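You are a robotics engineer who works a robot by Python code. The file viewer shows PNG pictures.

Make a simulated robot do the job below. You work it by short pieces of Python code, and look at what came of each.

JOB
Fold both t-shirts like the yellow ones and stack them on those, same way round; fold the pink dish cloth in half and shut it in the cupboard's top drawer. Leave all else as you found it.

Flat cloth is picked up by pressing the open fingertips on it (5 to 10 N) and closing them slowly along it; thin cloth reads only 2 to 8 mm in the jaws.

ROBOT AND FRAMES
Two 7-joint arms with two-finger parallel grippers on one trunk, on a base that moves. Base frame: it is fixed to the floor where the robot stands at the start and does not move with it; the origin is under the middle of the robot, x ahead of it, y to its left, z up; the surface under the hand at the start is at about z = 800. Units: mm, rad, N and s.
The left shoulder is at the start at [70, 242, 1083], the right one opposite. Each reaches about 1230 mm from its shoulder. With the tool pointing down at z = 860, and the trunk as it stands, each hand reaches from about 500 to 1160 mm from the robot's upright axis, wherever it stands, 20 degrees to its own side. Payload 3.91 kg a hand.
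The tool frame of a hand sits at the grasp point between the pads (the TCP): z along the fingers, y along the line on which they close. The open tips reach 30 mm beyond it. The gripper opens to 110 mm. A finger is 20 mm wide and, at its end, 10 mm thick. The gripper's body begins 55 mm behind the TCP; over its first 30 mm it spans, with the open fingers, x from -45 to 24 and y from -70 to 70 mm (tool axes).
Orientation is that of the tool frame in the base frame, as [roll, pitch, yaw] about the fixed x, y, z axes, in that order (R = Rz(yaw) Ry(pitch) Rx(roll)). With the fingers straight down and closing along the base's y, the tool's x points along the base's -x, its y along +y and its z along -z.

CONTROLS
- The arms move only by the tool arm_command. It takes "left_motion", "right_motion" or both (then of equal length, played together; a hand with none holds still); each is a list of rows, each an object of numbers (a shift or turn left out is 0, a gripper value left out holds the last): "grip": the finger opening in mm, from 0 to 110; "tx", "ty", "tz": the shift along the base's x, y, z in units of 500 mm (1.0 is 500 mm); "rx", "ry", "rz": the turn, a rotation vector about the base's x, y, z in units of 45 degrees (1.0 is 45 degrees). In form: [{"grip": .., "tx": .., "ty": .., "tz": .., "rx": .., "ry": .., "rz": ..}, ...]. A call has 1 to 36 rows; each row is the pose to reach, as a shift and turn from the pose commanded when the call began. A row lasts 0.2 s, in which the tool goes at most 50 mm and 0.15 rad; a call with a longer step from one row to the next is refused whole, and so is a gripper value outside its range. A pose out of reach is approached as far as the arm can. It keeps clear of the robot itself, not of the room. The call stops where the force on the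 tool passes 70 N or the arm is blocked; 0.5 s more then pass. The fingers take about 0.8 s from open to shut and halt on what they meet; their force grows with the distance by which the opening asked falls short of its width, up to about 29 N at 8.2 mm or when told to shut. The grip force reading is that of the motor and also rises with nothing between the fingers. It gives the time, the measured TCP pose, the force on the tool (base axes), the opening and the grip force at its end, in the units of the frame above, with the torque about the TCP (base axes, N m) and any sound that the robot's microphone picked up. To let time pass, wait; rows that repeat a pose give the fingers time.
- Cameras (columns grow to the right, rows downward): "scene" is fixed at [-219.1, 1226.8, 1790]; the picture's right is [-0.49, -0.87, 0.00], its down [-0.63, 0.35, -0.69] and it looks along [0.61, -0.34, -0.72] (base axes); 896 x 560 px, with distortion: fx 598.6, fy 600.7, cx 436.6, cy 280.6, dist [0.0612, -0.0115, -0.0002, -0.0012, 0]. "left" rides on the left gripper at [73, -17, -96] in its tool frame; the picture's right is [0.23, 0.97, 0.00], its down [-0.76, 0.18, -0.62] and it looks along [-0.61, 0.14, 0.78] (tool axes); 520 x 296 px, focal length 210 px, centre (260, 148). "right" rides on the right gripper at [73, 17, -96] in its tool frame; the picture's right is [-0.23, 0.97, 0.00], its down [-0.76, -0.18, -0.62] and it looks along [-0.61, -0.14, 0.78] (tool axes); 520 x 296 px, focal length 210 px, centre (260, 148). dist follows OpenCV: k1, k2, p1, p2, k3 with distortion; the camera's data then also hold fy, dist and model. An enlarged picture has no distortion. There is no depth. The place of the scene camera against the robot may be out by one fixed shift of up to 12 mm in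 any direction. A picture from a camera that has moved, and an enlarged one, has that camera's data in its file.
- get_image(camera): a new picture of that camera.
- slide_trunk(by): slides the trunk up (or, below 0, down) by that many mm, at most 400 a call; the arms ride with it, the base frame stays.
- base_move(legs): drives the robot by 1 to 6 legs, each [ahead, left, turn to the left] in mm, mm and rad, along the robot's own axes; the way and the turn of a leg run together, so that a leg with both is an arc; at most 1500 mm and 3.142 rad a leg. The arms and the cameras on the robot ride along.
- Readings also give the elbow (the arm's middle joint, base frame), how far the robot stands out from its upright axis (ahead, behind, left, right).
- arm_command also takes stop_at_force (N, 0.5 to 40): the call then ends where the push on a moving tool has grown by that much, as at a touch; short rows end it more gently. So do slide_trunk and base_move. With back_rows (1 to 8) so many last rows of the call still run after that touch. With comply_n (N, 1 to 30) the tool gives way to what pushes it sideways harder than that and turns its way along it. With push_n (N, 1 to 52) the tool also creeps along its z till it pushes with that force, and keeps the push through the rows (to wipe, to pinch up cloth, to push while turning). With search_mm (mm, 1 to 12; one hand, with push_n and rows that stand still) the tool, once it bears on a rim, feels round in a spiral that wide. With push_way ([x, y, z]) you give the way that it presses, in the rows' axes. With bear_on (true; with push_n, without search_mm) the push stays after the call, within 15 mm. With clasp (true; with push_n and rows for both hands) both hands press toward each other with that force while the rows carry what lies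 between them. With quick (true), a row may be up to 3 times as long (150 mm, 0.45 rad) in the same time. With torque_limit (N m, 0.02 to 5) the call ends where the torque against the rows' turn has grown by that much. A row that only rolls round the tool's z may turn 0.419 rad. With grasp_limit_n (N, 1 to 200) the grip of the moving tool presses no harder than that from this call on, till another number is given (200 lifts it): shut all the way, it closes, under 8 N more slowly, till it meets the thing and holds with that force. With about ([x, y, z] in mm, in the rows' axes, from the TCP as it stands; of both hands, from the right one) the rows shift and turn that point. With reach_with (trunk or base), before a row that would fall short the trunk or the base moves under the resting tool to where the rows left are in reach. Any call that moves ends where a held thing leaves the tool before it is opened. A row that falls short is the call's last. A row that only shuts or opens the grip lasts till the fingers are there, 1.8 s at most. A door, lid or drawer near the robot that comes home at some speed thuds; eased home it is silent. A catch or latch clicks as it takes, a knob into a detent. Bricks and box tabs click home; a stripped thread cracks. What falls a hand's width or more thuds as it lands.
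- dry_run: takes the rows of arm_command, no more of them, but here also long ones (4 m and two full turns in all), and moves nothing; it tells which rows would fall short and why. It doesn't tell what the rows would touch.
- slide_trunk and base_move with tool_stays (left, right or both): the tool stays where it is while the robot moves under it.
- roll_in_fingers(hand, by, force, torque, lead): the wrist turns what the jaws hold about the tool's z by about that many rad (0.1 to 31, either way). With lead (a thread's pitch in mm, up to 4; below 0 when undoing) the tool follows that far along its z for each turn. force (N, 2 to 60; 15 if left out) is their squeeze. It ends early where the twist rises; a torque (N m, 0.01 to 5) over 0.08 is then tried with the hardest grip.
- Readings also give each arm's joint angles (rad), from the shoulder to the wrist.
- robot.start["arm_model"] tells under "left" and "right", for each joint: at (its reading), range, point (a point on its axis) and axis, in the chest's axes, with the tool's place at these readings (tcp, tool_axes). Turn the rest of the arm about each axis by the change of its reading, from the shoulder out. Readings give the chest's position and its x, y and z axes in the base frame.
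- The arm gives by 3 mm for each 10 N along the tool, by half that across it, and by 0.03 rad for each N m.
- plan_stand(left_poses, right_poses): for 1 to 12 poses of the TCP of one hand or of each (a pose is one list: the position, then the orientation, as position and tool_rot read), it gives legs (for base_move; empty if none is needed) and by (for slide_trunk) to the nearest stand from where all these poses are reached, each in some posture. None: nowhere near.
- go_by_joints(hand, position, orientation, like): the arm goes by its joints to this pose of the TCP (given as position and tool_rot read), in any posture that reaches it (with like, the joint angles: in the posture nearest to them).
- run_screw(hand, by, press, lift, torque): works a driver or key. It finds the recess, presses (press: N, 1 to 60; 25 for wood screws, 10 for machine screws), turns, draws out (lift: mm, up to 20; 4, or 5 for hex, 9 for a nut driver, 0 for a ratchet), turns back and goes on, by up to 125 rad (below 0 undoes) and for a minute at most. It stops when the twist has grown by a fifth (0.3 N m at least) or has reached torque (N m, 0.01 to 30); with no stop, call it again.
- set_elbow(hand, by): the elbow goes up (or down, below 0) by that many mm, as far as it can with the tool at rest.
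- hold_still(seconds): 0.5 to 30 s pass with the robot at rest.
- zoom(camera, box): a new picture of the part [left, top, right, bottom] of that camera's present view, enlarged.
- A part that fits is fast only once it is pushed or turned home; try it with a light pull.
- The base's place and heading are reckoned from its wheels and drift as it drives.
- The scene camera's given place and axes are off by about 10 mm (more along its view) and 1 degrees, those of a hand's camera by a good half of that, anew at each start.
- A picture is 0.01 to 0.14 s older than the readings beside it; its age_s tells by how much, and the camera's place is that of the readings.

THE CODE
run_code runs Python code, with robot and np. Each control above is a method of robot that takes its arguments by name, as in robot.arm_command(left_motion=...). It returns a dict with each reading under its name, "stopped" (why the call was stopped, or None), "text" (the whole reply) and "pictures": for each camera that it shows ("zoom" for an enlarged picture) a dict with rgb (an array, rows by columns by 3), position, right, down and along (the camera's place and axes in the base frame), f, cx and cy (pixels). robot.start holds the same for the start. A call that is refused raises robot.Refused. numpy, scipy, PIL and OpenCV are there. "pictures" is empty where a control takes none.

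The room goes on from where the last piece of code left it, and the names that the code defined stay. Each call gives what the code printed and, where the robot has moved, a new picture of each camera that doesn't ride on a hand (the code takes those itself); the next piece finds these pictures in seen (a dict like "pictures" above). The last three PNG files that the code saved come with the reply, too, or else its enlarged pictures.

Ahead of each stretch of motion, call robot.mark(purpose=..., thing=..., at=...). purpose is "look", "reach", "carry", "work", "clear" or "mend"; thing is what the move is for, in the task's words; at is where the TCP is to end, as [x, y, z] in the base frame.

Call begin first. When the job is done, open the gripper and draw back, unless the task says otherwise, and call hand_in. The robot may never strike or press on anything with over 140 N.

Request:
begin()

```text
The code runs in /workdir/runs/start0.
time_s: 0.0
left_position: [451.5, 687.2, 1064.0]
left_tool_rot: [-3.142, 0.0, -3.142]
left_force: [0.0, 0.0, 0.0]
left_ft_torque: [0.0, 0.0, 0.0]
left_grip_width: 110.0
left_finger_force: 0.1
left_joint angles: [-1.011, 1.356, 1.478, 2.056, 1.679, -2.021, 0.298]
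left_elbow: [5.0, 779.0, 1038.0]
right_position: [817.5, 137.8, 1019.5]
right_tool_rot: [-3.14, 0.0, 3.142]
right_force: [0.0, 0.0, 0.0]
right_ft_torque: [0.0, 0.0, 0.0]
right_grip_width: 110.0
right_finger_force: 0.0
right_joint angles: [1.691, 0.211, -1.485, 1.415, 1.665, -1.691, 1.216]
right_elbow: [602.0, -319.0, 1151.0]
trunk travel left (down, up): [-528.0, 412.0]
robot x, y, heading: [-2.0, 3.1, -0.003]
stands out: [870.0, 270.0, 860.0, 390.0]
chest position: [8.2, 5.4, 1082.1]
chest axes: [[1.0, -0.0002, -0.0076], [0.0002, 1.0, -0.005], [0.0076, 0.005, 1.0]]
at 0 s; pictures: scene
```

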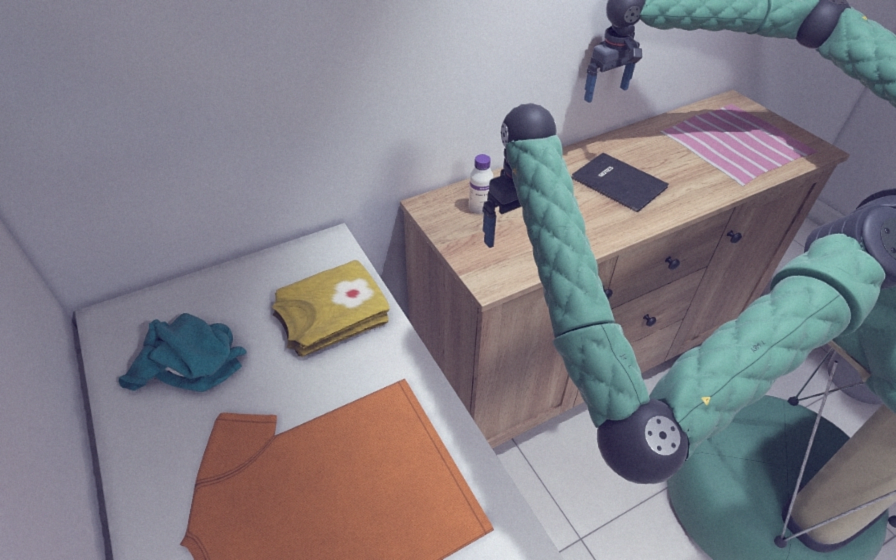

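```python
from PIL import Image
import json
print({k:v for k,v in robot.start.items() if k not in('pictures',)})
print({k:v for k,v in robot.start['pictures']['scene'].items() if k!='rgb'})
P={}
for c in ['left','right']:
    r=robot.get_image(camera=c)
    P[c]=r['pictures'][c]
    print({k:v for k,v in P[c].items() if k!='rgb'})
    Image.fromarray(P[c]['rgb']).resize((1040,592),Image.LANCZOS).save(c+'.png')
```

```text
{'stopped': None, 'text': 'time_s: 0.0\nleft_position: [451.5, 687.2, 1064.0]\nleft_tool_rot: [-3.142, 0.0, -3.142]\nleft_force: [0.0, 0.0, 0.0]\nleft_ft_torque: [0.0, 0.0, 0.0]\nleft_grip_width: 110.0\nleft_finger_force: 0.1\nleft_joint angles: [-1.011, 1.356, 1.478, 2.056, 1.679, -2.021, 0.298]\nleft_elbow: [5.0, 779.0, 1038.0]\nright_position: [817.5, 137.8, 1019.5]\nright_tool_rot: [-3.14, 0.0, 3.142]\nright_force: [0.0, 0.0, 0.0]\nright_ft_torque: [0.0, 0.0, 0.0]\nright_grip_width: 110.0\nright_finger_force: 0.0\nright_joint angles: [1.691, 0.211, -1.485, 1.415, 1.665, -1.691, 1.216]\nright_elbow: [602.0, -319.0, 1151.0]\ntrunk travel left (down, up): [-528.0, 412.0]\nrobot x, y, heading: [-2.0, 3.1, -0.003]\nstands out: [870.0, 270.0, 860.0, 390.0]\nchest position: [8.2, 5.4, 1082.1]\nchest axes: [[1.0, -0.0002, -0.0076], [0.0002, 1.0, -0.005], [0.0076, 0.005, 1.0]]', 'time_s': 0.0, 'left_position': [451.5, 687.2, 1064.0], 'left_tool_rot': [-3.142, 0.0, -3.142], 'left_force': [0.0, 0.0, 0.0], 'left_ft_torque': [0.0, 0.0, 0.0], 'left_grip_width': 110.0, 'left_finger_force': 0.1, 'left_joint angles': [-1.011, 1.356, 1.478, 2.056, 1.679, -2.021, 0.298], 'left_elbow': [5.0, 779.0, 1038.0], 'right_position': [817.5, 137.8, 1019.5], 'right_tool_rot': [-3.14, 0.0, 3.142], 'right_force': [0.0, 0.0, 0.0], 'right_ft_torque': [0.0, 0.0, 0.0], 'right_grip_width':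 110.0, 'right_finger_force': 0.0, 'right_joint angles': [1.691, 0.211, -1.485, 1.415, 1.665, -1.691, 1.216], 'right_elbow': [602.0, -319.0, 1151.0], 'trunk travel left (down, up)': [-528.0, 412.0], 'robot x, y, heading': [-2.0, 3.1, -0.003], 'stands out': [870.0, 270.0, 860.0, 390.0], 'chest position': [8.2, 5.4, 1082.1], 'chest axes': [[1.0, -0.0002, -0.0076], [0.0002, 1.0, -0.005], [0.0076, 0.005, 1.0]], 'arm_model': {'left': {'at': [-1.01107, 1.3563, 1.47777, 2.05547, 1.67918, -2.02127, 0.29863], 'range': [[-1.15192, 2.96706], [-0.40143, 2.56563], [-2.56563, 2.56563], [0.03491, 2.51327], [-2.86234, 2.86234], [-2.00713, 2.00713], [-3.00197, 3.00197]], 'point': [[61.7, 150.4, 2.0], [61.7, 237.0, 2.4], [32.6, 395.7, -15.4], [-3.1, 773.5, -40.3], [142.4, 766.2, 35.0], [432.3, 674.6, 186.1], [433.1, 675.1, 131.1]], 'axis': [[0.0, -1.0, -0.005], [0.5374, 0.0043, -0.8433], [0.1796, -0.9776, 0.1095], [0.4586, -0.0153, -0.8885], [-0.8538, 0.2698, -0.4453], [-0.2947, -0.9555, -0.0139], [-0.0147, -0.01, 0.9998]], 'slides': [False, False, False, False, False, False, False], 'tcp': [435.0, 676.5, -3.8], 'tool_axes': [[-0.9999, 0.0006, -0.0147], [0.0005, 1.0, 0.01], [0.0147, 0.01, -0.9998]]}, 'right': {'at': [1.6914, 0.21031, -1.48597, 1.41616, 1.66557, -1.69105, 1.21632], 'range': [[-1.15192, 2.96706], [-0.40143, 2.56563], [-2.56563, 2.56563], [0.03491, 2.51327], [-2.86234, 2.86234], [-2.00713, 2.00713], [-3.00197, 3.00197]], 'point': [[61.8, -161.3, 0.4], [61.8, -248.0, 0.0], [219.1, -281.9, 20.1], [593.6, -325.0, 71.3], [682.7, -189.7, 96.5], [799.0, 126.0, 141.7], [799.8, 126.5, 86.7]], 'axis': [[0.0, -1.0, -0.005], [0.1279, 0.005, -0.9918], [0.9699, -0.2094, 0.124], [-0.1449, -0.0878, 0.9855], [0.3425, 0.93, 0.1332], [0.9378, -0.347, 0.0111], [0.015, 0.0087, -0.9998]], 'slides':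 [False, False, False, False, False, False, False], 'tcp': [801.9, 127.6, -48.3], 'tool_axes': [[-0.9999, -0.0002, -0.015], [-0.0003, 1.0, 0.0087], [0.015, 0.0087, -0.9998]]}}}
{'position': array([-219.1, 1226.8, 1790. ]), 'right': array([-0.4876, -0.8731,  0.    ]), 'down': array([-0.6281,  0.3507, -0.6946]), 'along': array([ 0.6065, -0.3387, -0.7194]), 'f': 598.6, 'cx': 436.6, 'cy': 280.6, 'fy': 600.7, 'dist': array([ 0.0612, -0.0115, -0.0002, -0.0012,  0.    ]), 'model': 'radial', 'age_s': 0.112}
{'position': array([ 378.9,  670. , 1160.1]), 'right': array([-0.2265,  0.974 ,  0.0011]), 'down': array([0.763 , 0.1767, 0.6217]), 'along': array([ 0.6055,  0.1417, -0.7832]), 'f': 210.1, 'cx': 260.0, 'cy': 148.0, 'age_s': 0.114}
{'position': array([ 744.3,  155.4, 1115.4]), 'right': array([ 2.272e-01,  9.739e-01, -7.000e-04]), 'down': array([ 0.7625, -0.1773,  0.6222]), 'along': array([ 0.6058, -0.1419, -0.7829]), 'f': 210.1, 'cx': 260.0, 'cy': 148.0, 'age_s': 0.112}
at 0 s; pictures: left.png, right.png
```

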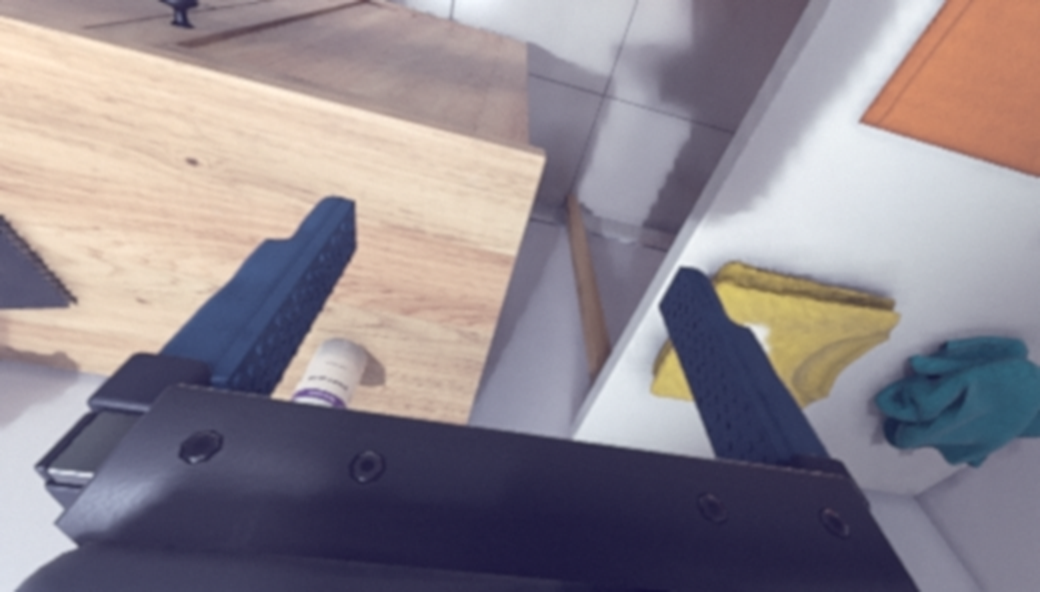

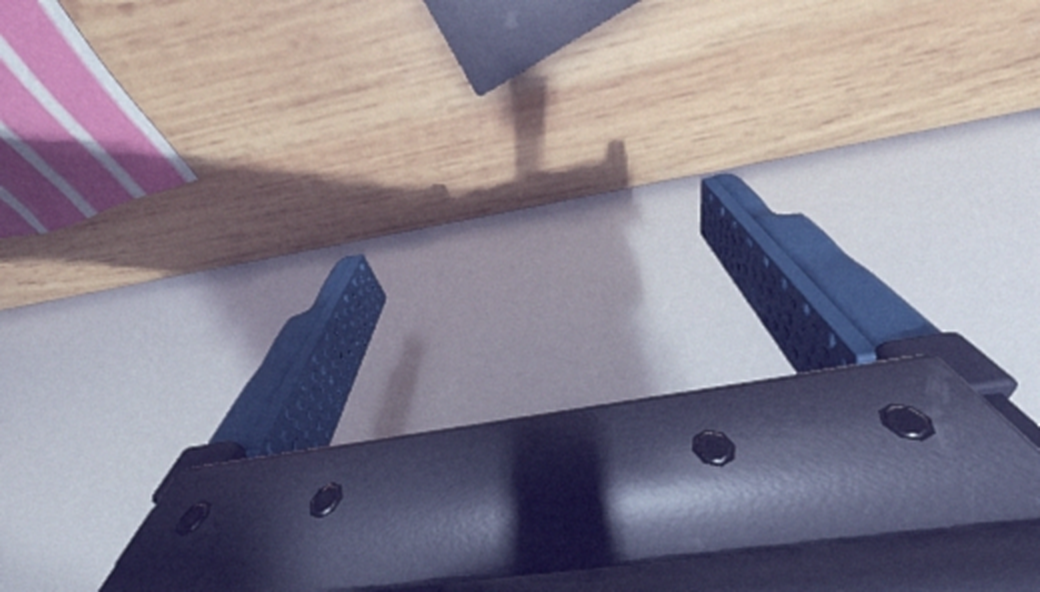

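```python
def zoom(cam,box,name):
    r=robot.zoom(camera=cam,box=box)
    p=r['pictures']['zoom']
    Image.fromarray(p['rgb']).save(name+'.png')
    print(name,p['rgb'].shape,{k:v for k,v in p.items() if k!='rgb'})
    return p
Z1=zoom('scene',[250,240,410,370],'z1')
Z2=zoom('scene',[100,290,270,420],'z2')
Z3=zoom('scene',[560,70,870,380],'z3')
```

```text
z1 (563, 896, 3) {'position': array([-219.1, 1226.8, 1790. ]), 'right': array([-0.4876, -0.8731,  0.    ]), 'down': array([-0.6281,  0.3507, -0.6946]), 'along': array([ 0.6065, -0.3387, -0.7194]), 'f': 2605.4, 'cx': 908.9, 'cy': 176.0, 'age_s': 0.112}
z2 (563, 896, 3) {'position': array([-219.1, 1226.8, 1790. ]), 'right': array([-0.4876, -0.8731,  0.    ]), 'down': array([-0.6281,  0.3507, -0.6946]), 'along': array([ 0.6065, -0.3387, -0.7194]), 'f': 2621.5, 'cx': 1532.4, 'cy': -40.4, 'age_s': 0.112}
z3 (563, 896, 3) {'position': array([-219.1, 1226.8, 1790. ]), 'right': array([-0.4876, -0.8731,  0.    ]), 'down': array([-0.6281,  0.3507, -0.6946]), 'along': array([ 0.6065, -0.3387, -0.7194]), 'f': 1099.4, 'cx': 71.7, 'cy': 381.8, 'age_s': 0.112}
at 0 s; pictures: z1.png, z2.png, z3.png
```

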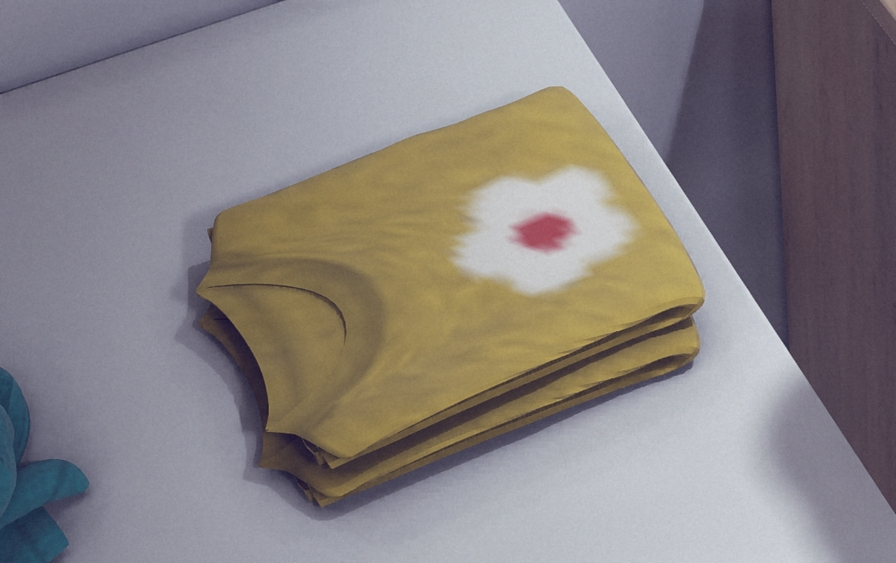

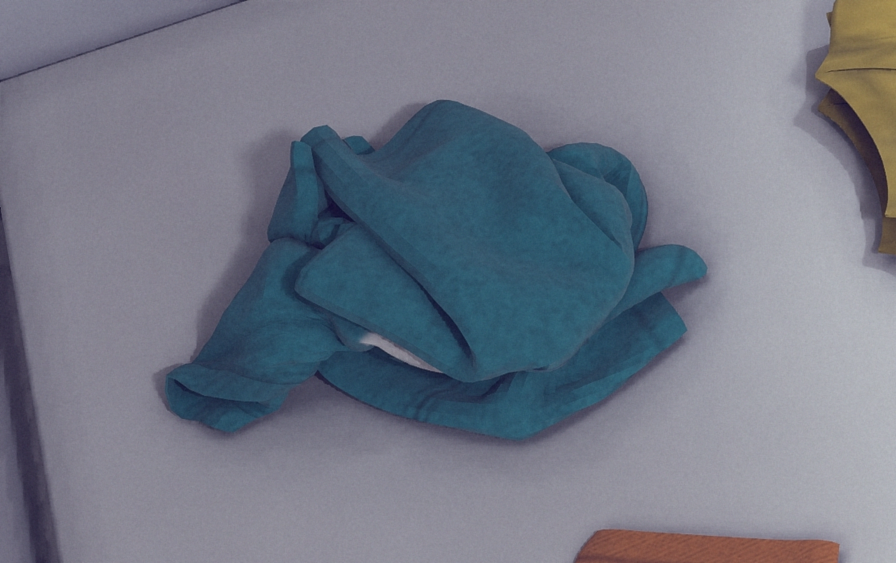

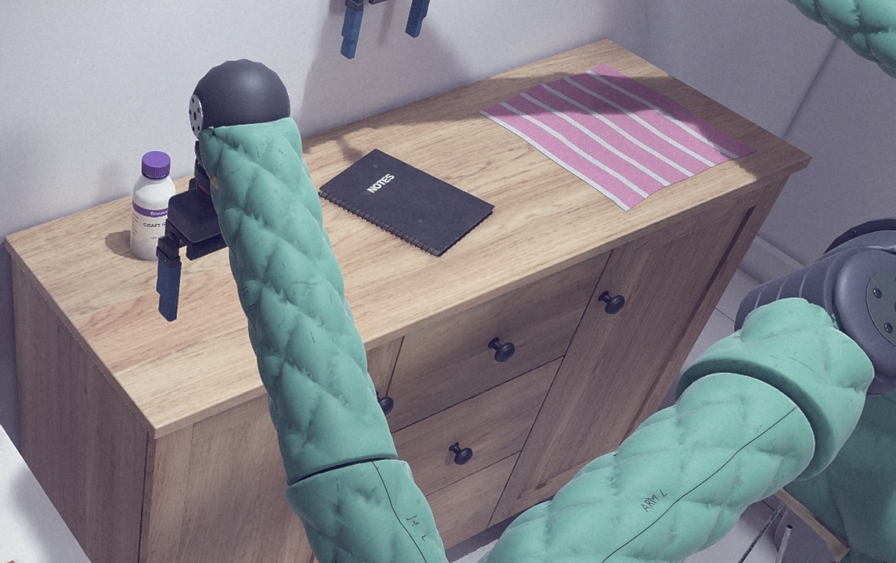

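```python
import cv2
from scipy.spatial.transform import Rotation as Rot
np.set_printoptions(precision=1,suppress=True)
def ray(p,u,v):
    f=p['f']; fy=p.get('fy',f)
    if p.get('dist') is not None:
        K=np.array([[f,0,p['cx']],[0,fy,p['cy']],[0,0,1]])
        x,y=cv2.undistortPoints(np.array([[[u,v]]],float),K,np.array(p['dist'],float))[0,0]
    else:
        x=(u-p['cx'])/f; y=(v-p['cy'])/fy
    d=np.array(p['along'])+x*np.array(p['right'])+y*np.array(p['down'])
    return np.array(p['position'],float), d/np.linalg.norm(d)
def onz(p,u,v,z):
    o,d=ray(p,u,v); return o+d*(z-o[2])/d[2]
def onplane(p,u,v,ax,val):
    o,d=ray(p,u,v); return o+d*(val-o[ax])/d[ax]
def proj(p,X):
    X=np.atleast_2d(np.array(X,float))-np.array(p['position'])
    x=X@p['right']; y=X@p['down']; z=X@p['along']
    x=x/z;y=y/z
    if p.get('dist') is not None:
        k1,k2,p1,p2,k3=p['dist']; r2=x*x+y*y
        s=1+k1*r2+k2*r2**2+k3*r2**3
        x,y=x*s+2*p1*x*y+p2*(r2+2*x*x), y*s+p1*(r2+2*y*y)+2*p2*x*y
    return np.stack([p['f']*x+p['cx'],p.get('fy',p['f'])*y+p['cy'],z],1)
def tri(*obs):
    A=np.zeros((3,3));b=np.zeros(3);R=[]
    for p,u,v in obs:
        o,d=ray(p,u,v);M=np.eye(3)-np.outer(d,d);A+=M;b+=M@o;R.append((o,d))
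    X=np.linalg.solve(A,b)
    return X,[round(float(np.linalg.norm(np.cross(X-o,d))),1) for o,d in R]
S0=robot.start['pictures']['scene']
print('orange hem',tri((S0,404,379.5),(P['left'],862/2,121/2)))
print('cup corner',tri((S0,481,306),(P['left'],545/2,150/2)))
print('cloth corner',tri((Z3,481,112),(P['right'],197/2,181/2)))
print('note corner',tri((Z3,376,149),(P['right'],481/2,95/2)))
print('bed corner',tri((S0,345,224),(P['left'],573/2,437/2)))
print('bed corner2',tri((S0,75,313),(P['left'],915/2,495/2)))
```

```text
orange hem (array([408.7, 954.1, 811.5]), [5.5, 5.5])
cup corner (array([493.1, 718.2, 809.9]), [0.4, 0.4])
cloth corner (array([ 816.1, -114.6,  808.8]), [0.8, 0.8])
note corner (array([805.5, 115.7, 819.1]), [1.1, 1.1])
bed corner (array([891.5, 869. , 807.4]), [0.7, 0.7])
bed corner2 (array([ 909.7, 1481.4,  808.5]), [7.1, 7.1])
at 0 s; pictures: none, as the robot has not moved
```

```python
from PIL import ImageDraw
def ortho(p,z,xr,yr,s=1.0,name='o.png',grid=100,save=True):
    # picture: up = +x, left = +y
    H=int((xr[1]-xr[0])*s);W=int((yr[1]-yr[0])*s)
    xs=xr[1]-(np.arange(H)+.5)/s; ys=yr[1]-(np.arange(W)+.5)/s
    X,Y=np.meshgrid(xs,ys,indexing='ij')
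    q=proj(p,np.stack([X.ravel(),Y.ravel(),np.full(X.size,z)],1))
    bad=q[:,2]<1
    q[bad,:2]=-10
    im=cv2.remap(p['rgb'],q[:,0].reshape(H,W).astype('f4'),q[:,1].reshape(H,W).astype('f4'),cv2.INTER_CUBIC)
    I=Image.fromarray(im)
    if grid:
        d=ImageDraw.Draw(I,'RGBA')
        for x in range(int(np.ceil(xr[0]/grid)*grid),int(xr[1])+1,grid):
            r=(xr[1]-x)*s; d.line([0,r,W,r],fill=(255,255,0,90)); d.text((2,r+1),'x%d'%x,fill=(255,0,0))
        for y in range(int(np.ceil(yr[0]/grid)*grid),int(yr[1])+1,grid):
            c=(yr[1]-y)*s; d.line([c,0,c,H],fill=(255,255,0,90)); d.text((c+2,2),'y%d'%y,fill=(255,0,0))
    if save: I.save(name)
    return I
ortho(S0,805,(-200,1000),(750,1600),0.9,'o1.png')
ortho(S0,805,(300,1000),(-550,800),0.9,'o2.png')
ortho(P['left'],805,(-200,1000),(750,1600),0.9,'o3.png')
```

```text
at 0 s; pictures: o1.png, o2.png, o3.png
```

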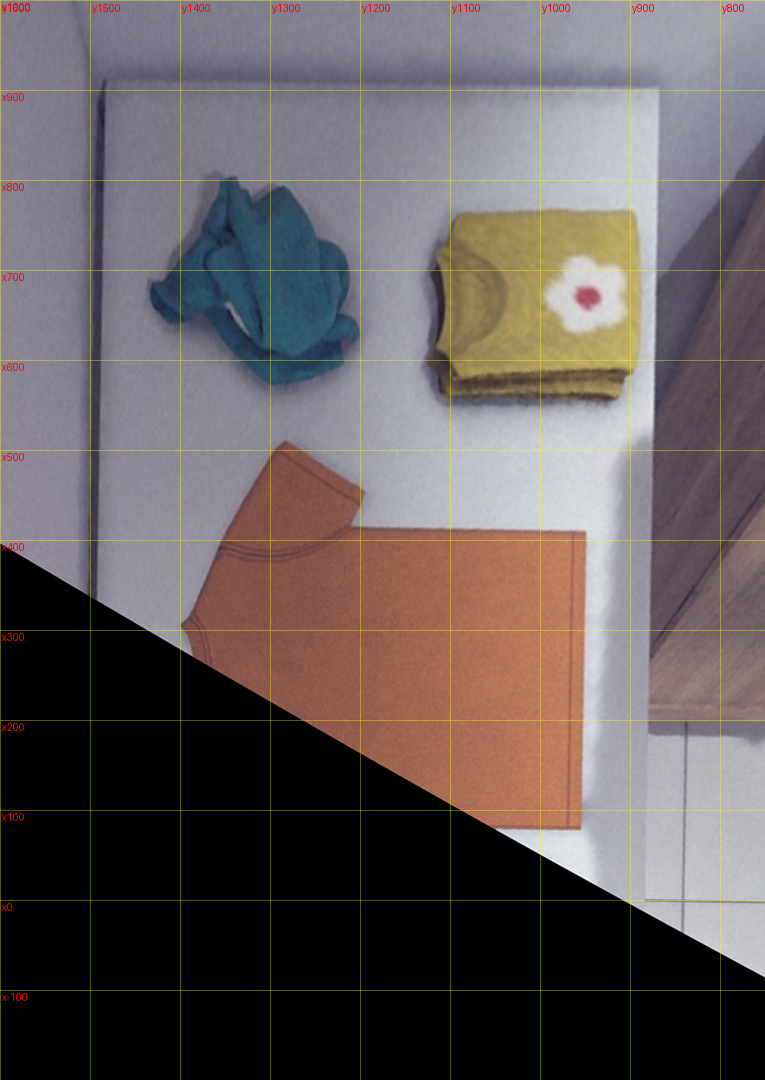

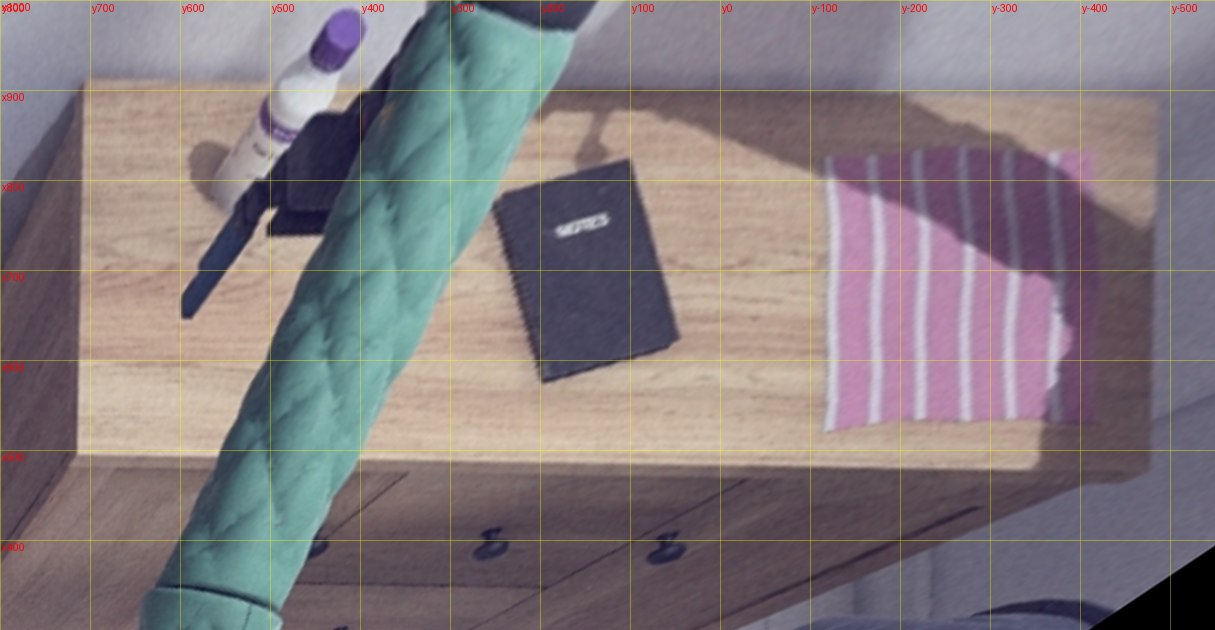

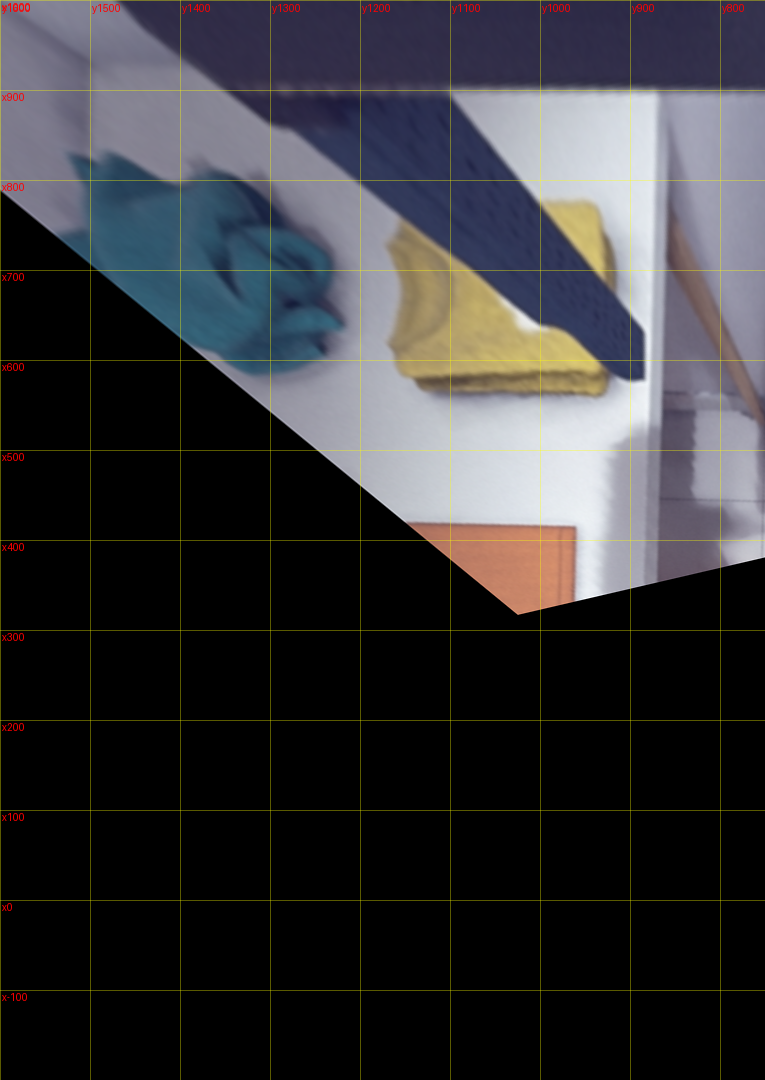

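```python
Z4=zoom('scene',[270,290,350,360],'z1')
Z5=zoom('scene',[160,390,340,560],'z2')
Z6=zoom('scene',[640,300,896,560],'z3')
```

```text
z1 (563, 896, 3) {'position': array([-219.1, 1226.8, 1790. ]), 'right': array([-0.5, -0.9,  0. ]), 'down': array([-0.6,  0.4, -0.7]), 'along': array([ 0.6, -0.3, -0.7]), 'f': 4841.9, 'cx': 1467.3, 'cy': -75.3, 'age_s': 0.112}
z2 (563, 896, 3) {'position': array([-219.1, 1226.8, 1790. ]), 'right': array([-0.5, -0.9,  0. ]), 'down': array([-0.6,  0.4, -0.7]), 'along': array([ 0.6, -0.3, -0.7]), 'f': 2017.0, 'cx': 1067.0, 'cy': -362.2, 'age_s': 0.112}
z3 (563, 896, 3) {'position': array([-219.1, 1226.8, 1790. ]), 'right': array([-0.5, -0.9,  0. ]), 'down': array([-0.6,  0.4, -0.7]), 'along': array([ 0.6, -0.3, -0.7]), 'f': 1322.7, 'cx': -95.6, 'cy': -41.7, 'age_s': 0.112}
at 0 s; pictures: z1.png, z2.png, z3.png
```

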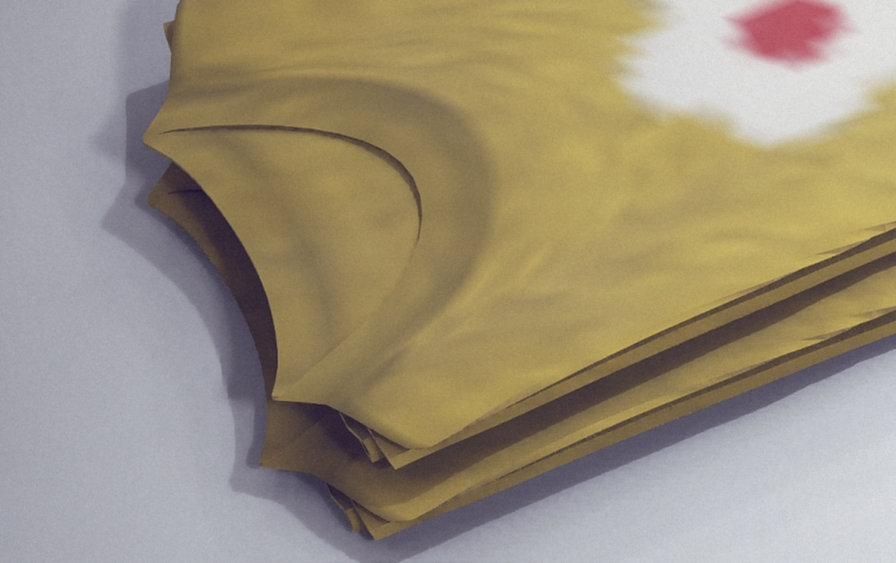

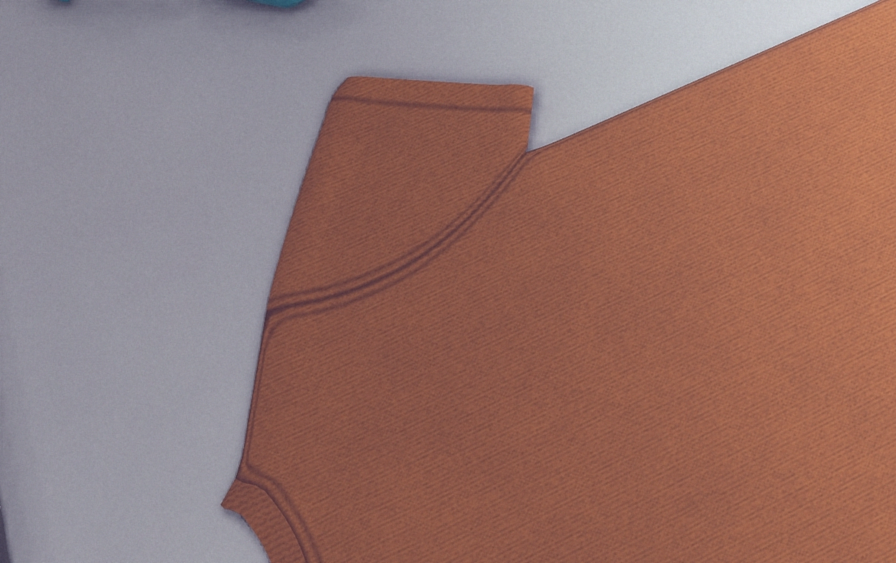

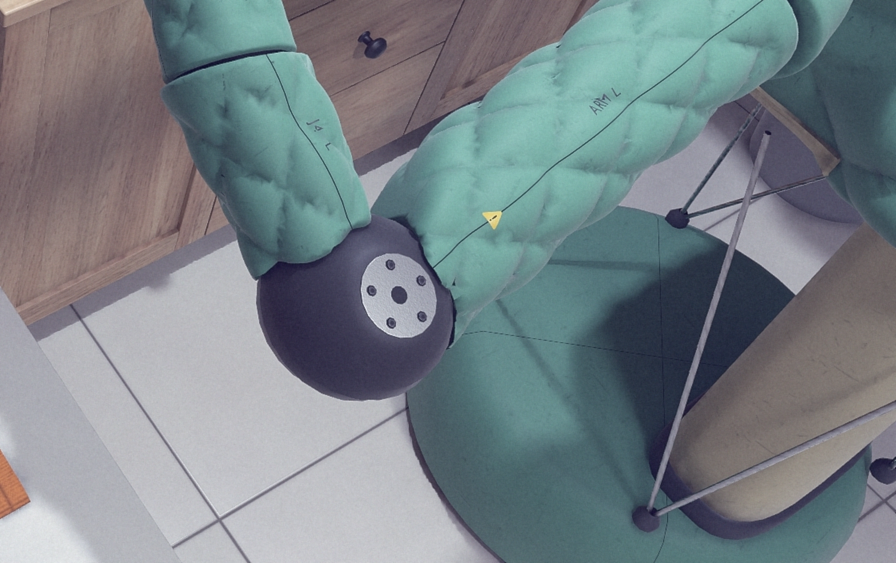

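```python
print('bin',onz(Z6,820,217,0),onz(Z6,755,150,0))
print('wall corner', onplane(S0,762,60,0,905), onplane(S0,768,20,0,905))
print('baseboard', onz(Z3,742,268,0), onz(Z3,775,290,0))
print('wall line', onz(Z3,790,140,0))
for nm,(u,v) in dict(sl_top=(347,77),sl_bot=(533,86),armpit=(527,153),sh=(265,315),collar=(221,504)).items(): print(nm,onz(Z5,u,v,805))
print('hem',onz(S0,404,379.5,805),onz(S0,493.5,529,805))
for z in (805,830,850,860):
    print(z,[onz(Z1,u,v,z)[:2] for u,v in [(216,212),(562,86),(703,297),(343,459),(196,291),(265,431)]])
print('low corners',onz(Z1,323,506,807),onz(Z1,697,362,807))
AM=robot.start['arm_model']
def fk(h,q):
    m=AM[h];R=np.eye(3);t=np.zeros(3);pts=[];axs=[]
    for i in range(7):
        a=R@np.array(m['axis'][i]);p=R@np.array(m['point'][i])+t
        pts.append(p);axs.append(a)
        Ri=Rot.from_rotvec(a/np.linalg.norm(a)*(q[i]-m['at'][i])).as_matrix()
        R=Ri@R;t=Ri@(t-p)+p
    return R@np.array(m['tcp'])+t, R@np.array(m['tool_axes']).T, np.array(pts), np.array(axs)
for h in('left','right'):
    print(fk(h,AM[h]['at'])[2])
```

```text
bin [  86.7 -603.5    0. ] [ 221.6 -627.1    0. ]
wall corner [ 905.  -597.9  867.5] [ 905.  -544.5 1004.1]
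baseboard [  815.4 -1281.5     0. ] [  720.1 -1280.7     0. ]
wall line [ 1126.9 -1888.9    -0. ]
sl_top [ 509.2 1282.6  805. ]
sl_bot [ 452.8 1193.4  805. ]
armpit [ 414.2 1209.9  805. ]
sh [ 390.4 1357.3  805. ]
collar [ 304.8 1399.2  805. ]
hem [406.9 950.7 805. ] [ 78.6 954.5 805. ]
805 [array([ 763.9, 1089.4]), array([762.7, 894.6]), array([587.9, 894.7]), array([ 579.2, 1089.3]), array([ 716.2, 1116.1]), array([ 613.5, 1116. ])]
830 [array([ 738.9, 1092.9]), array([737.7, 903. ]), array([567.5, 903.1]), array([ 558.9, 1092.8]), array([ 692.4, 1118.9]), array([ 592.3, 1118.8])]
850 [array([ 719. , 1095.7]), array([717.8, 909.7]), array([551.1, 909.9]), array([ 542.7, 1095.6]), array([ 673.4, 1121.1]), array([ 575.4, 1121. ])]
860 [array([ 709. , 1097.1]), array([707.8, 913.1]), array([542.9, 913.3]), array([ 534.6, 1097. ]), array([ 664. , 1122.3]), array([ 567. , 1122.2])]
low corners [ 556.  1107.6  807. ] [549.6 916.6 807. ]
[[ 61.7 150.4   2. ]
 [ 61.7 237.    2.4]
 [ 32.6 395.7 -15.4]
 [ -3.1 773.5 -40.3]
 [142.4 766.2  35. ]
 [432.3 674.6 186.1]
 [433.1 675.1 131.1]]
[[  61.8 -161.3    0.4]
 [  61.8 -248.     0. ]
 [ 219.1 -281.9   20.1]
 [ 593.6 -325.    71.3]
 [ 682.7 -189.7   96.5]
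 [ 799.   126.   141.7]
 [ 799.8  126.5   86.7]]
at 0 s; pictures: none, as the robot has not moved
```

```python
ST={}
def upd(r):
    ST.update({k:v for k,v in r.items() if k not in('pictures','text')})
    return r
def show(r=None):
    s=ST
    for h in('left','right'):
        print(h,np.array(s[h+'_position']),np.round(s[h+'_tool_rot'],2).tolist(),'F',np.array(s[h+'_force']),'g',s[h+'_grip_width'],s[h+'_finger_force'],'elb',s[h+'_elbow'],'q',np.round(s[h+'_joint angles'],2).tolist())
    print('t',s['time_s'],'stopped',s['stopped'],'base',s['robot x, y, heading'],'chest',s['chest position'])
def pic(c,name=None,scale=2):
    p=robot.get_image(camera=c)['pictures'][c]
    if name:
        I=Image.fromarray(p['rgb']); I.resize((I.width*scale,I.height*scale),Image.LANCZOS).save(name+'.png')
    return p
robot.mark(purpose='reach',thing='orange t-shirt',at=[-60,1160,1120])
r=upd(robot.slide_trunk(by=100)); show()
r=upd(robot.base_move(legs=[[165,110,np.pi/4]])); show(); print(r['text'][-400:])
L1=pic('left','left');R1=pic('right','right')
```

```text
left [ 451.9  688.  1162.6] [-3.14, -0.0, -3.14] F [ 0.  -0.2 -0.7] g 110.0 0.0 elb [4.0, 778.0, 1138.0] q [-1.0, 1.35, 1.47, 2.06, 1.68, -2.02, 0.3]
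right [ 817.9  138.1 1118.3] [-3.14, -0.0, 3.14] F [ 0.1 -0.2  0. ] g 110.0 0.0 elb [602.0, -320.0, 1251.0] q [1.69, 0.21, -1.49, 1.42, 1.66, -1.69, 1.22]
t 1.8 stopped None base [-2.0, 3.1, -0.003] chest [9.2, 6.1, 1183.6]
left [ -88.7  961.2 1163. ] [-3.14, -0.0, -2.32] F [-0.1 -0.1 -0.4] g 110.0 0.1 elb [-460.0, 695.0, 1138.0] q [-1.0, 1.35, 1.47, 2.06, 1.68, -2.02, 0.3]
right [ 562.6  854.9 1118.8] [-3.14, -0.0, -2.32] F [0.1 0.2 0. ] g 110.0 0.1 elb [752.0, 385.0, 1251.0] q [1.69, 0.21, -1.49, 1.42, 1.66, -1.69, 1.22]
t 4.7 stopped None base [105.9, 160.9, 0.821] chest [108.9, 172.8, 1183.6]
dth: 110.0
right_finger_force: 0.1
right_joint angles: [1.689, 0.211, -1.487, 1.419, 1.665, -1.691, 1.218]
right_elbow: [752.0, 385.0, 1251.0]
trunk travel left (down, up): [-629.0, 311.0]
robot x, y, heading: [105.9, 160.9, 0.821]
stands out: [870.0, 270.0, 860.0, 390.0]
chest position: [108.9, 172.8, 1183.6]
chest axes: [[0.6813, 0.732, -0.0079], [-0.732, 0.6813, -0.0055], [0.0013, 0.0095, 1.0]]
at 5 s; pictures: scene, left.png, right.png
```

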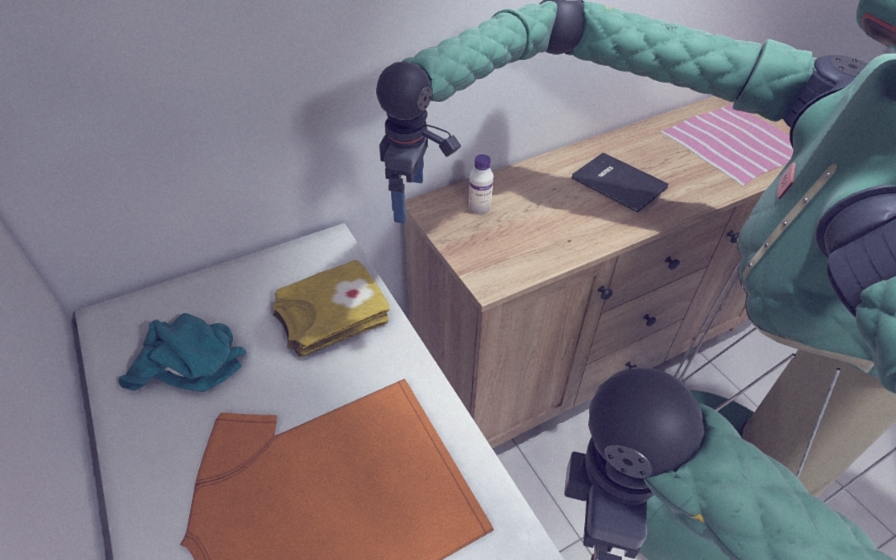

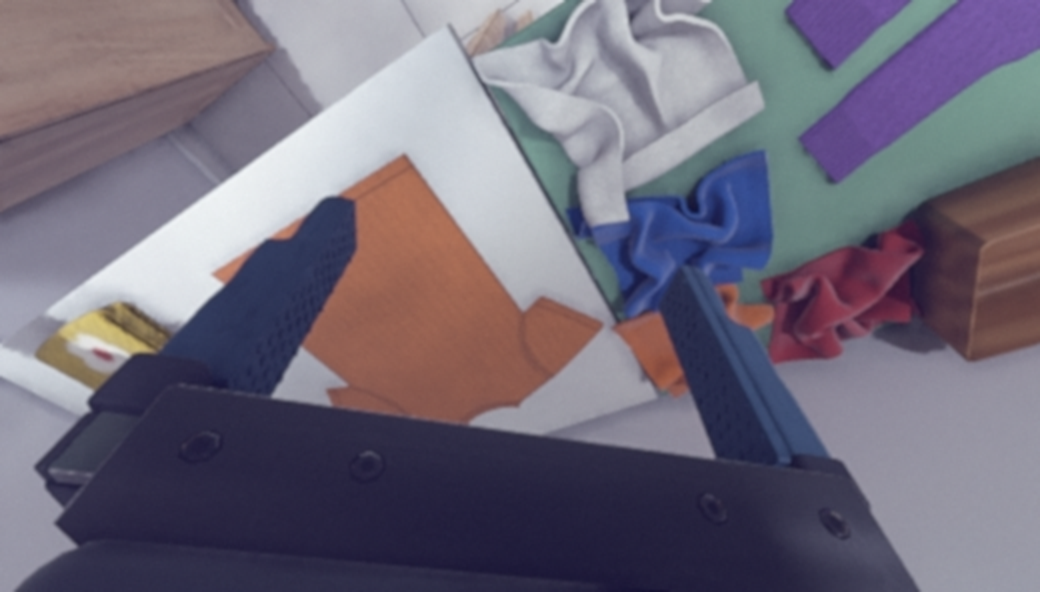

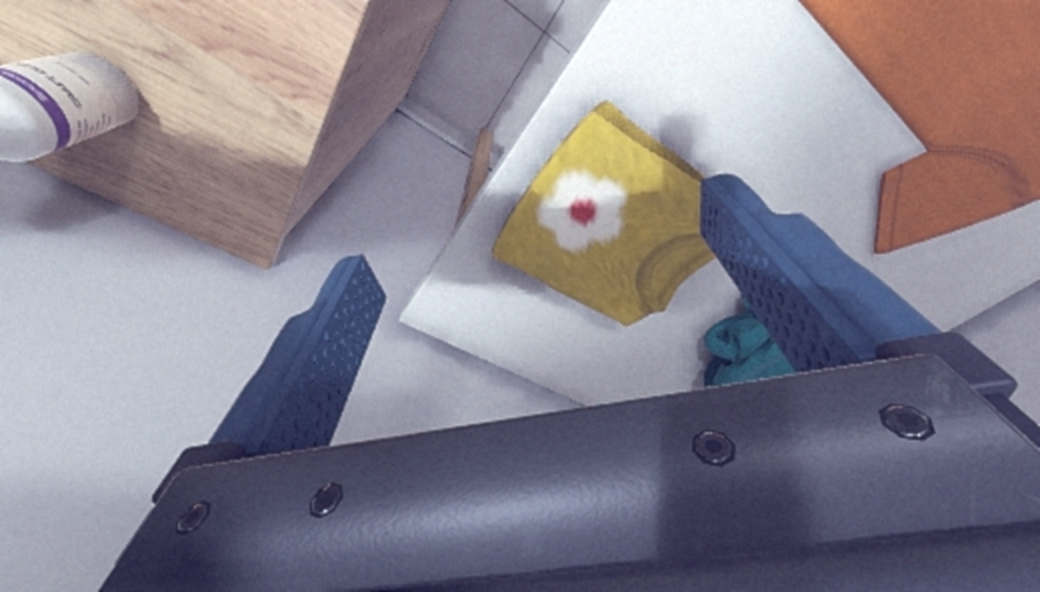

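```python
S1=seen['scene']
ortho(L1,805,(-300,1000),(750,1600),0.8,'o1.png')
ortho(R1,805,(-300,1000),(750,1600),0.8,'o2.png')
ZL=zoom('left',[220,0,520,220],'z1')
print('flower',tri((Z1,545,231),(R1,583/2,211/2)))
print('sleeve top',tri((Z5,347,77),(R1,876/2,253/2)))
print('armpit',tri((Z5,527,153),(R1,927/2,150/2)))
print('hem L',tri((S0,493.5,529),(L1,405/2,153/2)))
print('table corner',tri((S0,345,224),(R1,399/2,320/2)))
```

```text
z1 (296, 520, 3) {'position': array([-125.9,  896.4, 1259.3]), 'right': array([-0.9,  0.5,  0. ]), 'down': array([0.4, 0.7, 0.6]), 'along': array([ 0.3,  0.5, -0.8]), 'f': 282.6, 'cx': 170.2, 'cy': 199.1, 'age_s': 0.12}
flower (array([617.3, 962.1, 861.8]), [0.1, 0.1])
sleeve top (array([ 491.9, 1280. ,  823.9]), [3.1, 3.1])
armpit (array([ 402.9, 1209.1,  819.9]), [1.8, 1.8])
hem L (array([ 58.6, 967.1, 839.2]), [9.5, 9.5])
table corner (array([858.3, 880.2, 839. ]), [1.1, 1.1])
at 5 s; pictures: o1.png, o2.png, z1.png
```

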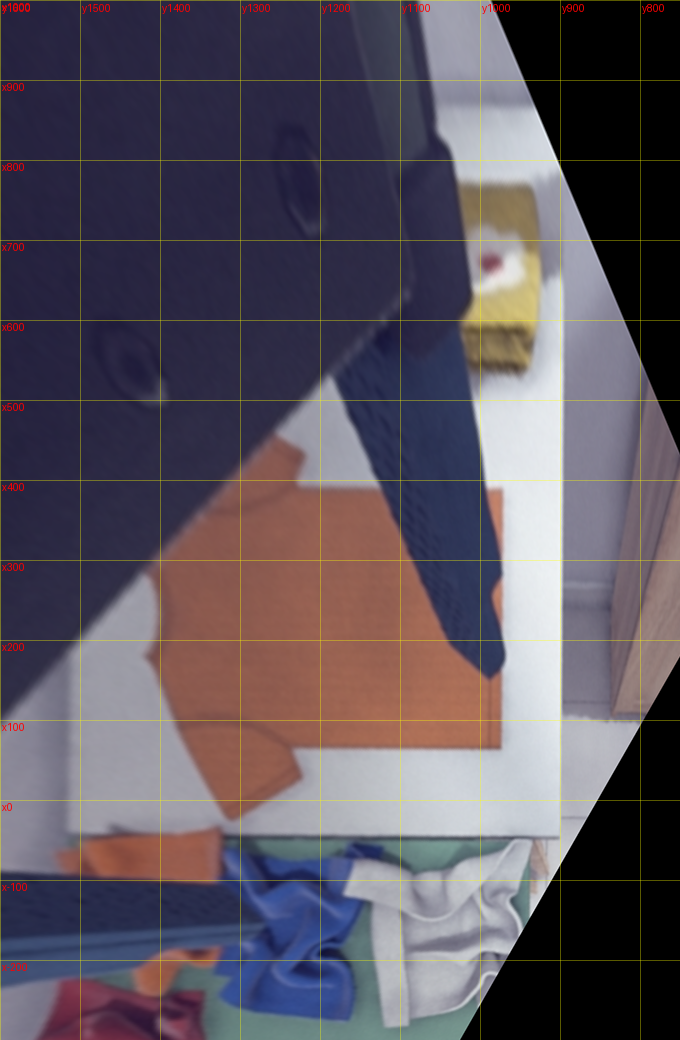

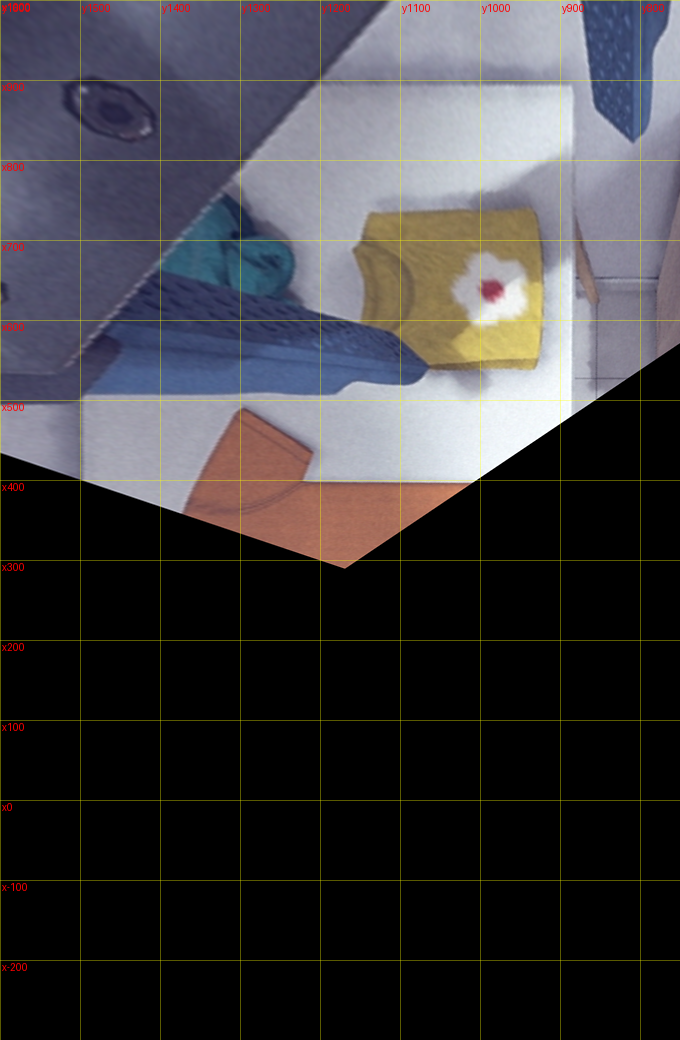

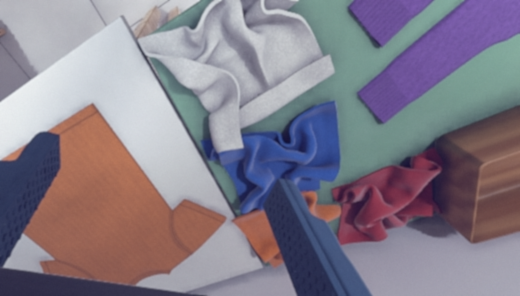

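```python
robot.mark(purpose='reach',thing='orange t-shirt',at=[100,1210,1120])
r=upd(robot.base_move(legs=[[211,85,0.60]],tool_stays='left')); show(); print(r['stopped'])
L2=pic('left','left');R2=pic('right','right')
```

```text
left [-104.3  955.8 1163.9] [-3.14, -0.0, -2.3] F [ 0.2 -0.2 -0.3] g 110.0 0.1 elb [-563.0, 761.0, 1300.0] q [-1.05, 1.97, 1.4, 2.31, 1.92, -1.67, 0.54]
right [  86.7 1213.7 1119.3] [-3.14, 0.0, -1.7] F [0.1 0.2 0.1] g 110.0 0.0 elb [513.0, 943.0, 1252.0] q [1.69, 0.21, -1.49, 1.42, 1.66, -1.69, 1.22]
t 10.3 stopped None base [119.7, 384.9, 1.445] chest [118.2, 397.2, 1183.9]
None
at 10 s; pictures: scene, left.png, right.png
```

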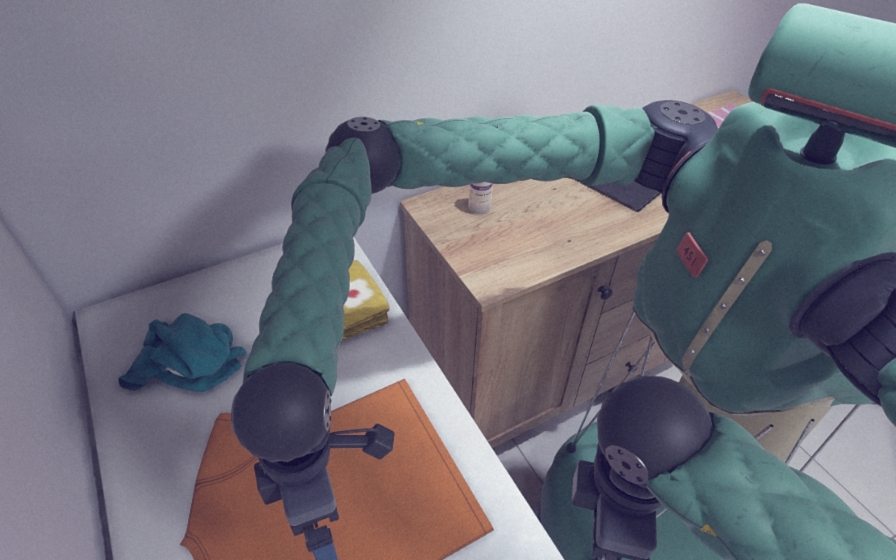

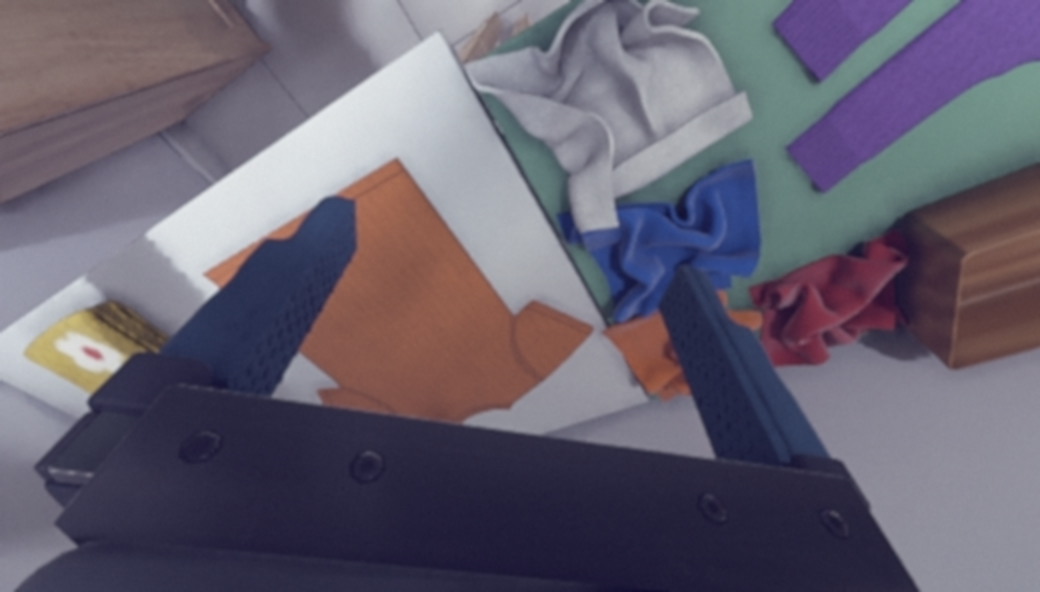

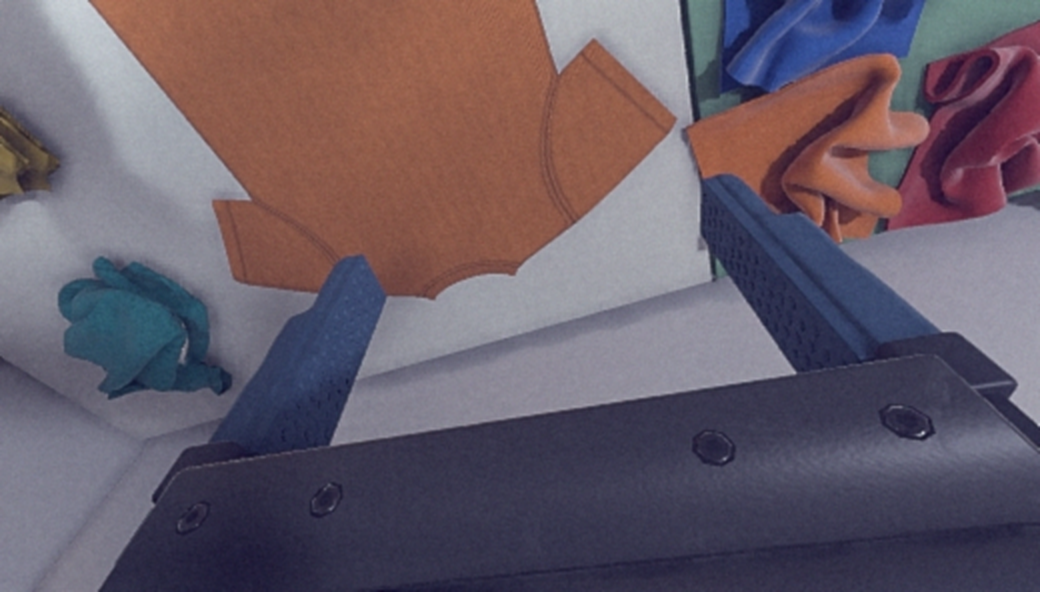

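```python
S2=seen['scene']
F={'Ltip':((594,325),(677,124)),'Llow':((534,300),(594,38)),'Lpit':((515,316),(557,73)),'Lcol':((510,408),(517,275)),'Rlow':((318,391),(213,200)),'tabcorner':((651,400),(715,281))}
for k,(a,b) in F.items():
    print(k,tri((L2,a[0]/2,a[1]/2),(R2,b[0]/2,b[1]/2)),onz(L2,a[0]/2,a[1]/2,802),onz(R2,b[0]/2,b[1]/2,802))
for k,b in {'Rtip':(234,280),'Rpit':(252,200),'Rcol':(434,299),'farcorner':(146,439)}.items(): print(k,onz(R2,b[0]/2,b[1]/2,802))
for k,b in {'Lhem':(397,158),'Rhem':(204,273),'nearL':(437,31)}.items(): print(k,onz(L2,b[0]/2,b[1]/2,802))
ortho(L2,802,(-200,950),(800,1600),0.9,'o1.png')
ortho(R2,802,(-200,950),(800,1600),0.9,'o2.png')
```

```text
Ltip (array([ -37.3, 1309.3,  801.6]), [0.1, 0.1]) [ -37.3 1308.8  802. ] [ -37.3 1309.2  802. ]
Llow (array([  17.5, 1214.1,  813. ]), [3.7, 3.7]) [  18.7 1224.8  802. ] [  19.3 1213.6  802. ]
Lpit (array([  54.1, 1227.9,  812.6]), [3.1, 3.1]) [  56.4 1238.1  802. ] [  56.5 1228.1  802. ]
Lcol (array([ 166.4, 1419.9,  803.9]), [0.1, 0.1]) [ 167.7 1422.1  802. ] [ 166.9 1421.2  802. ]
Rlow (array([ 417.3, 1215.5,  817.1]), [3.8, 3.8]) [ 430.7 1226.7  802. ] [ 435.7 1217.   802. ]
tabcorner (array([ -57.3, 1513.4,  804.3]), [1.6, 1.6]) [ -57.6 1518.8  802. ] [ -56.8 1513.7  802. ]
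Rtip [ 493.6 1308.2  802. ]
Rpit [ 396.8 1231.4  802. ]
Rcol [ 278.4 1419.7  802. ]
farcorner [ 890.4 1524.7  802. ]
Lhem [ 59.5 973.7 802. ]
Rhem [384.2 974.3 802. ]
nearL [-48.9 896.8 802. ]
at 10 s; pictures: o1.png, o2.png
```

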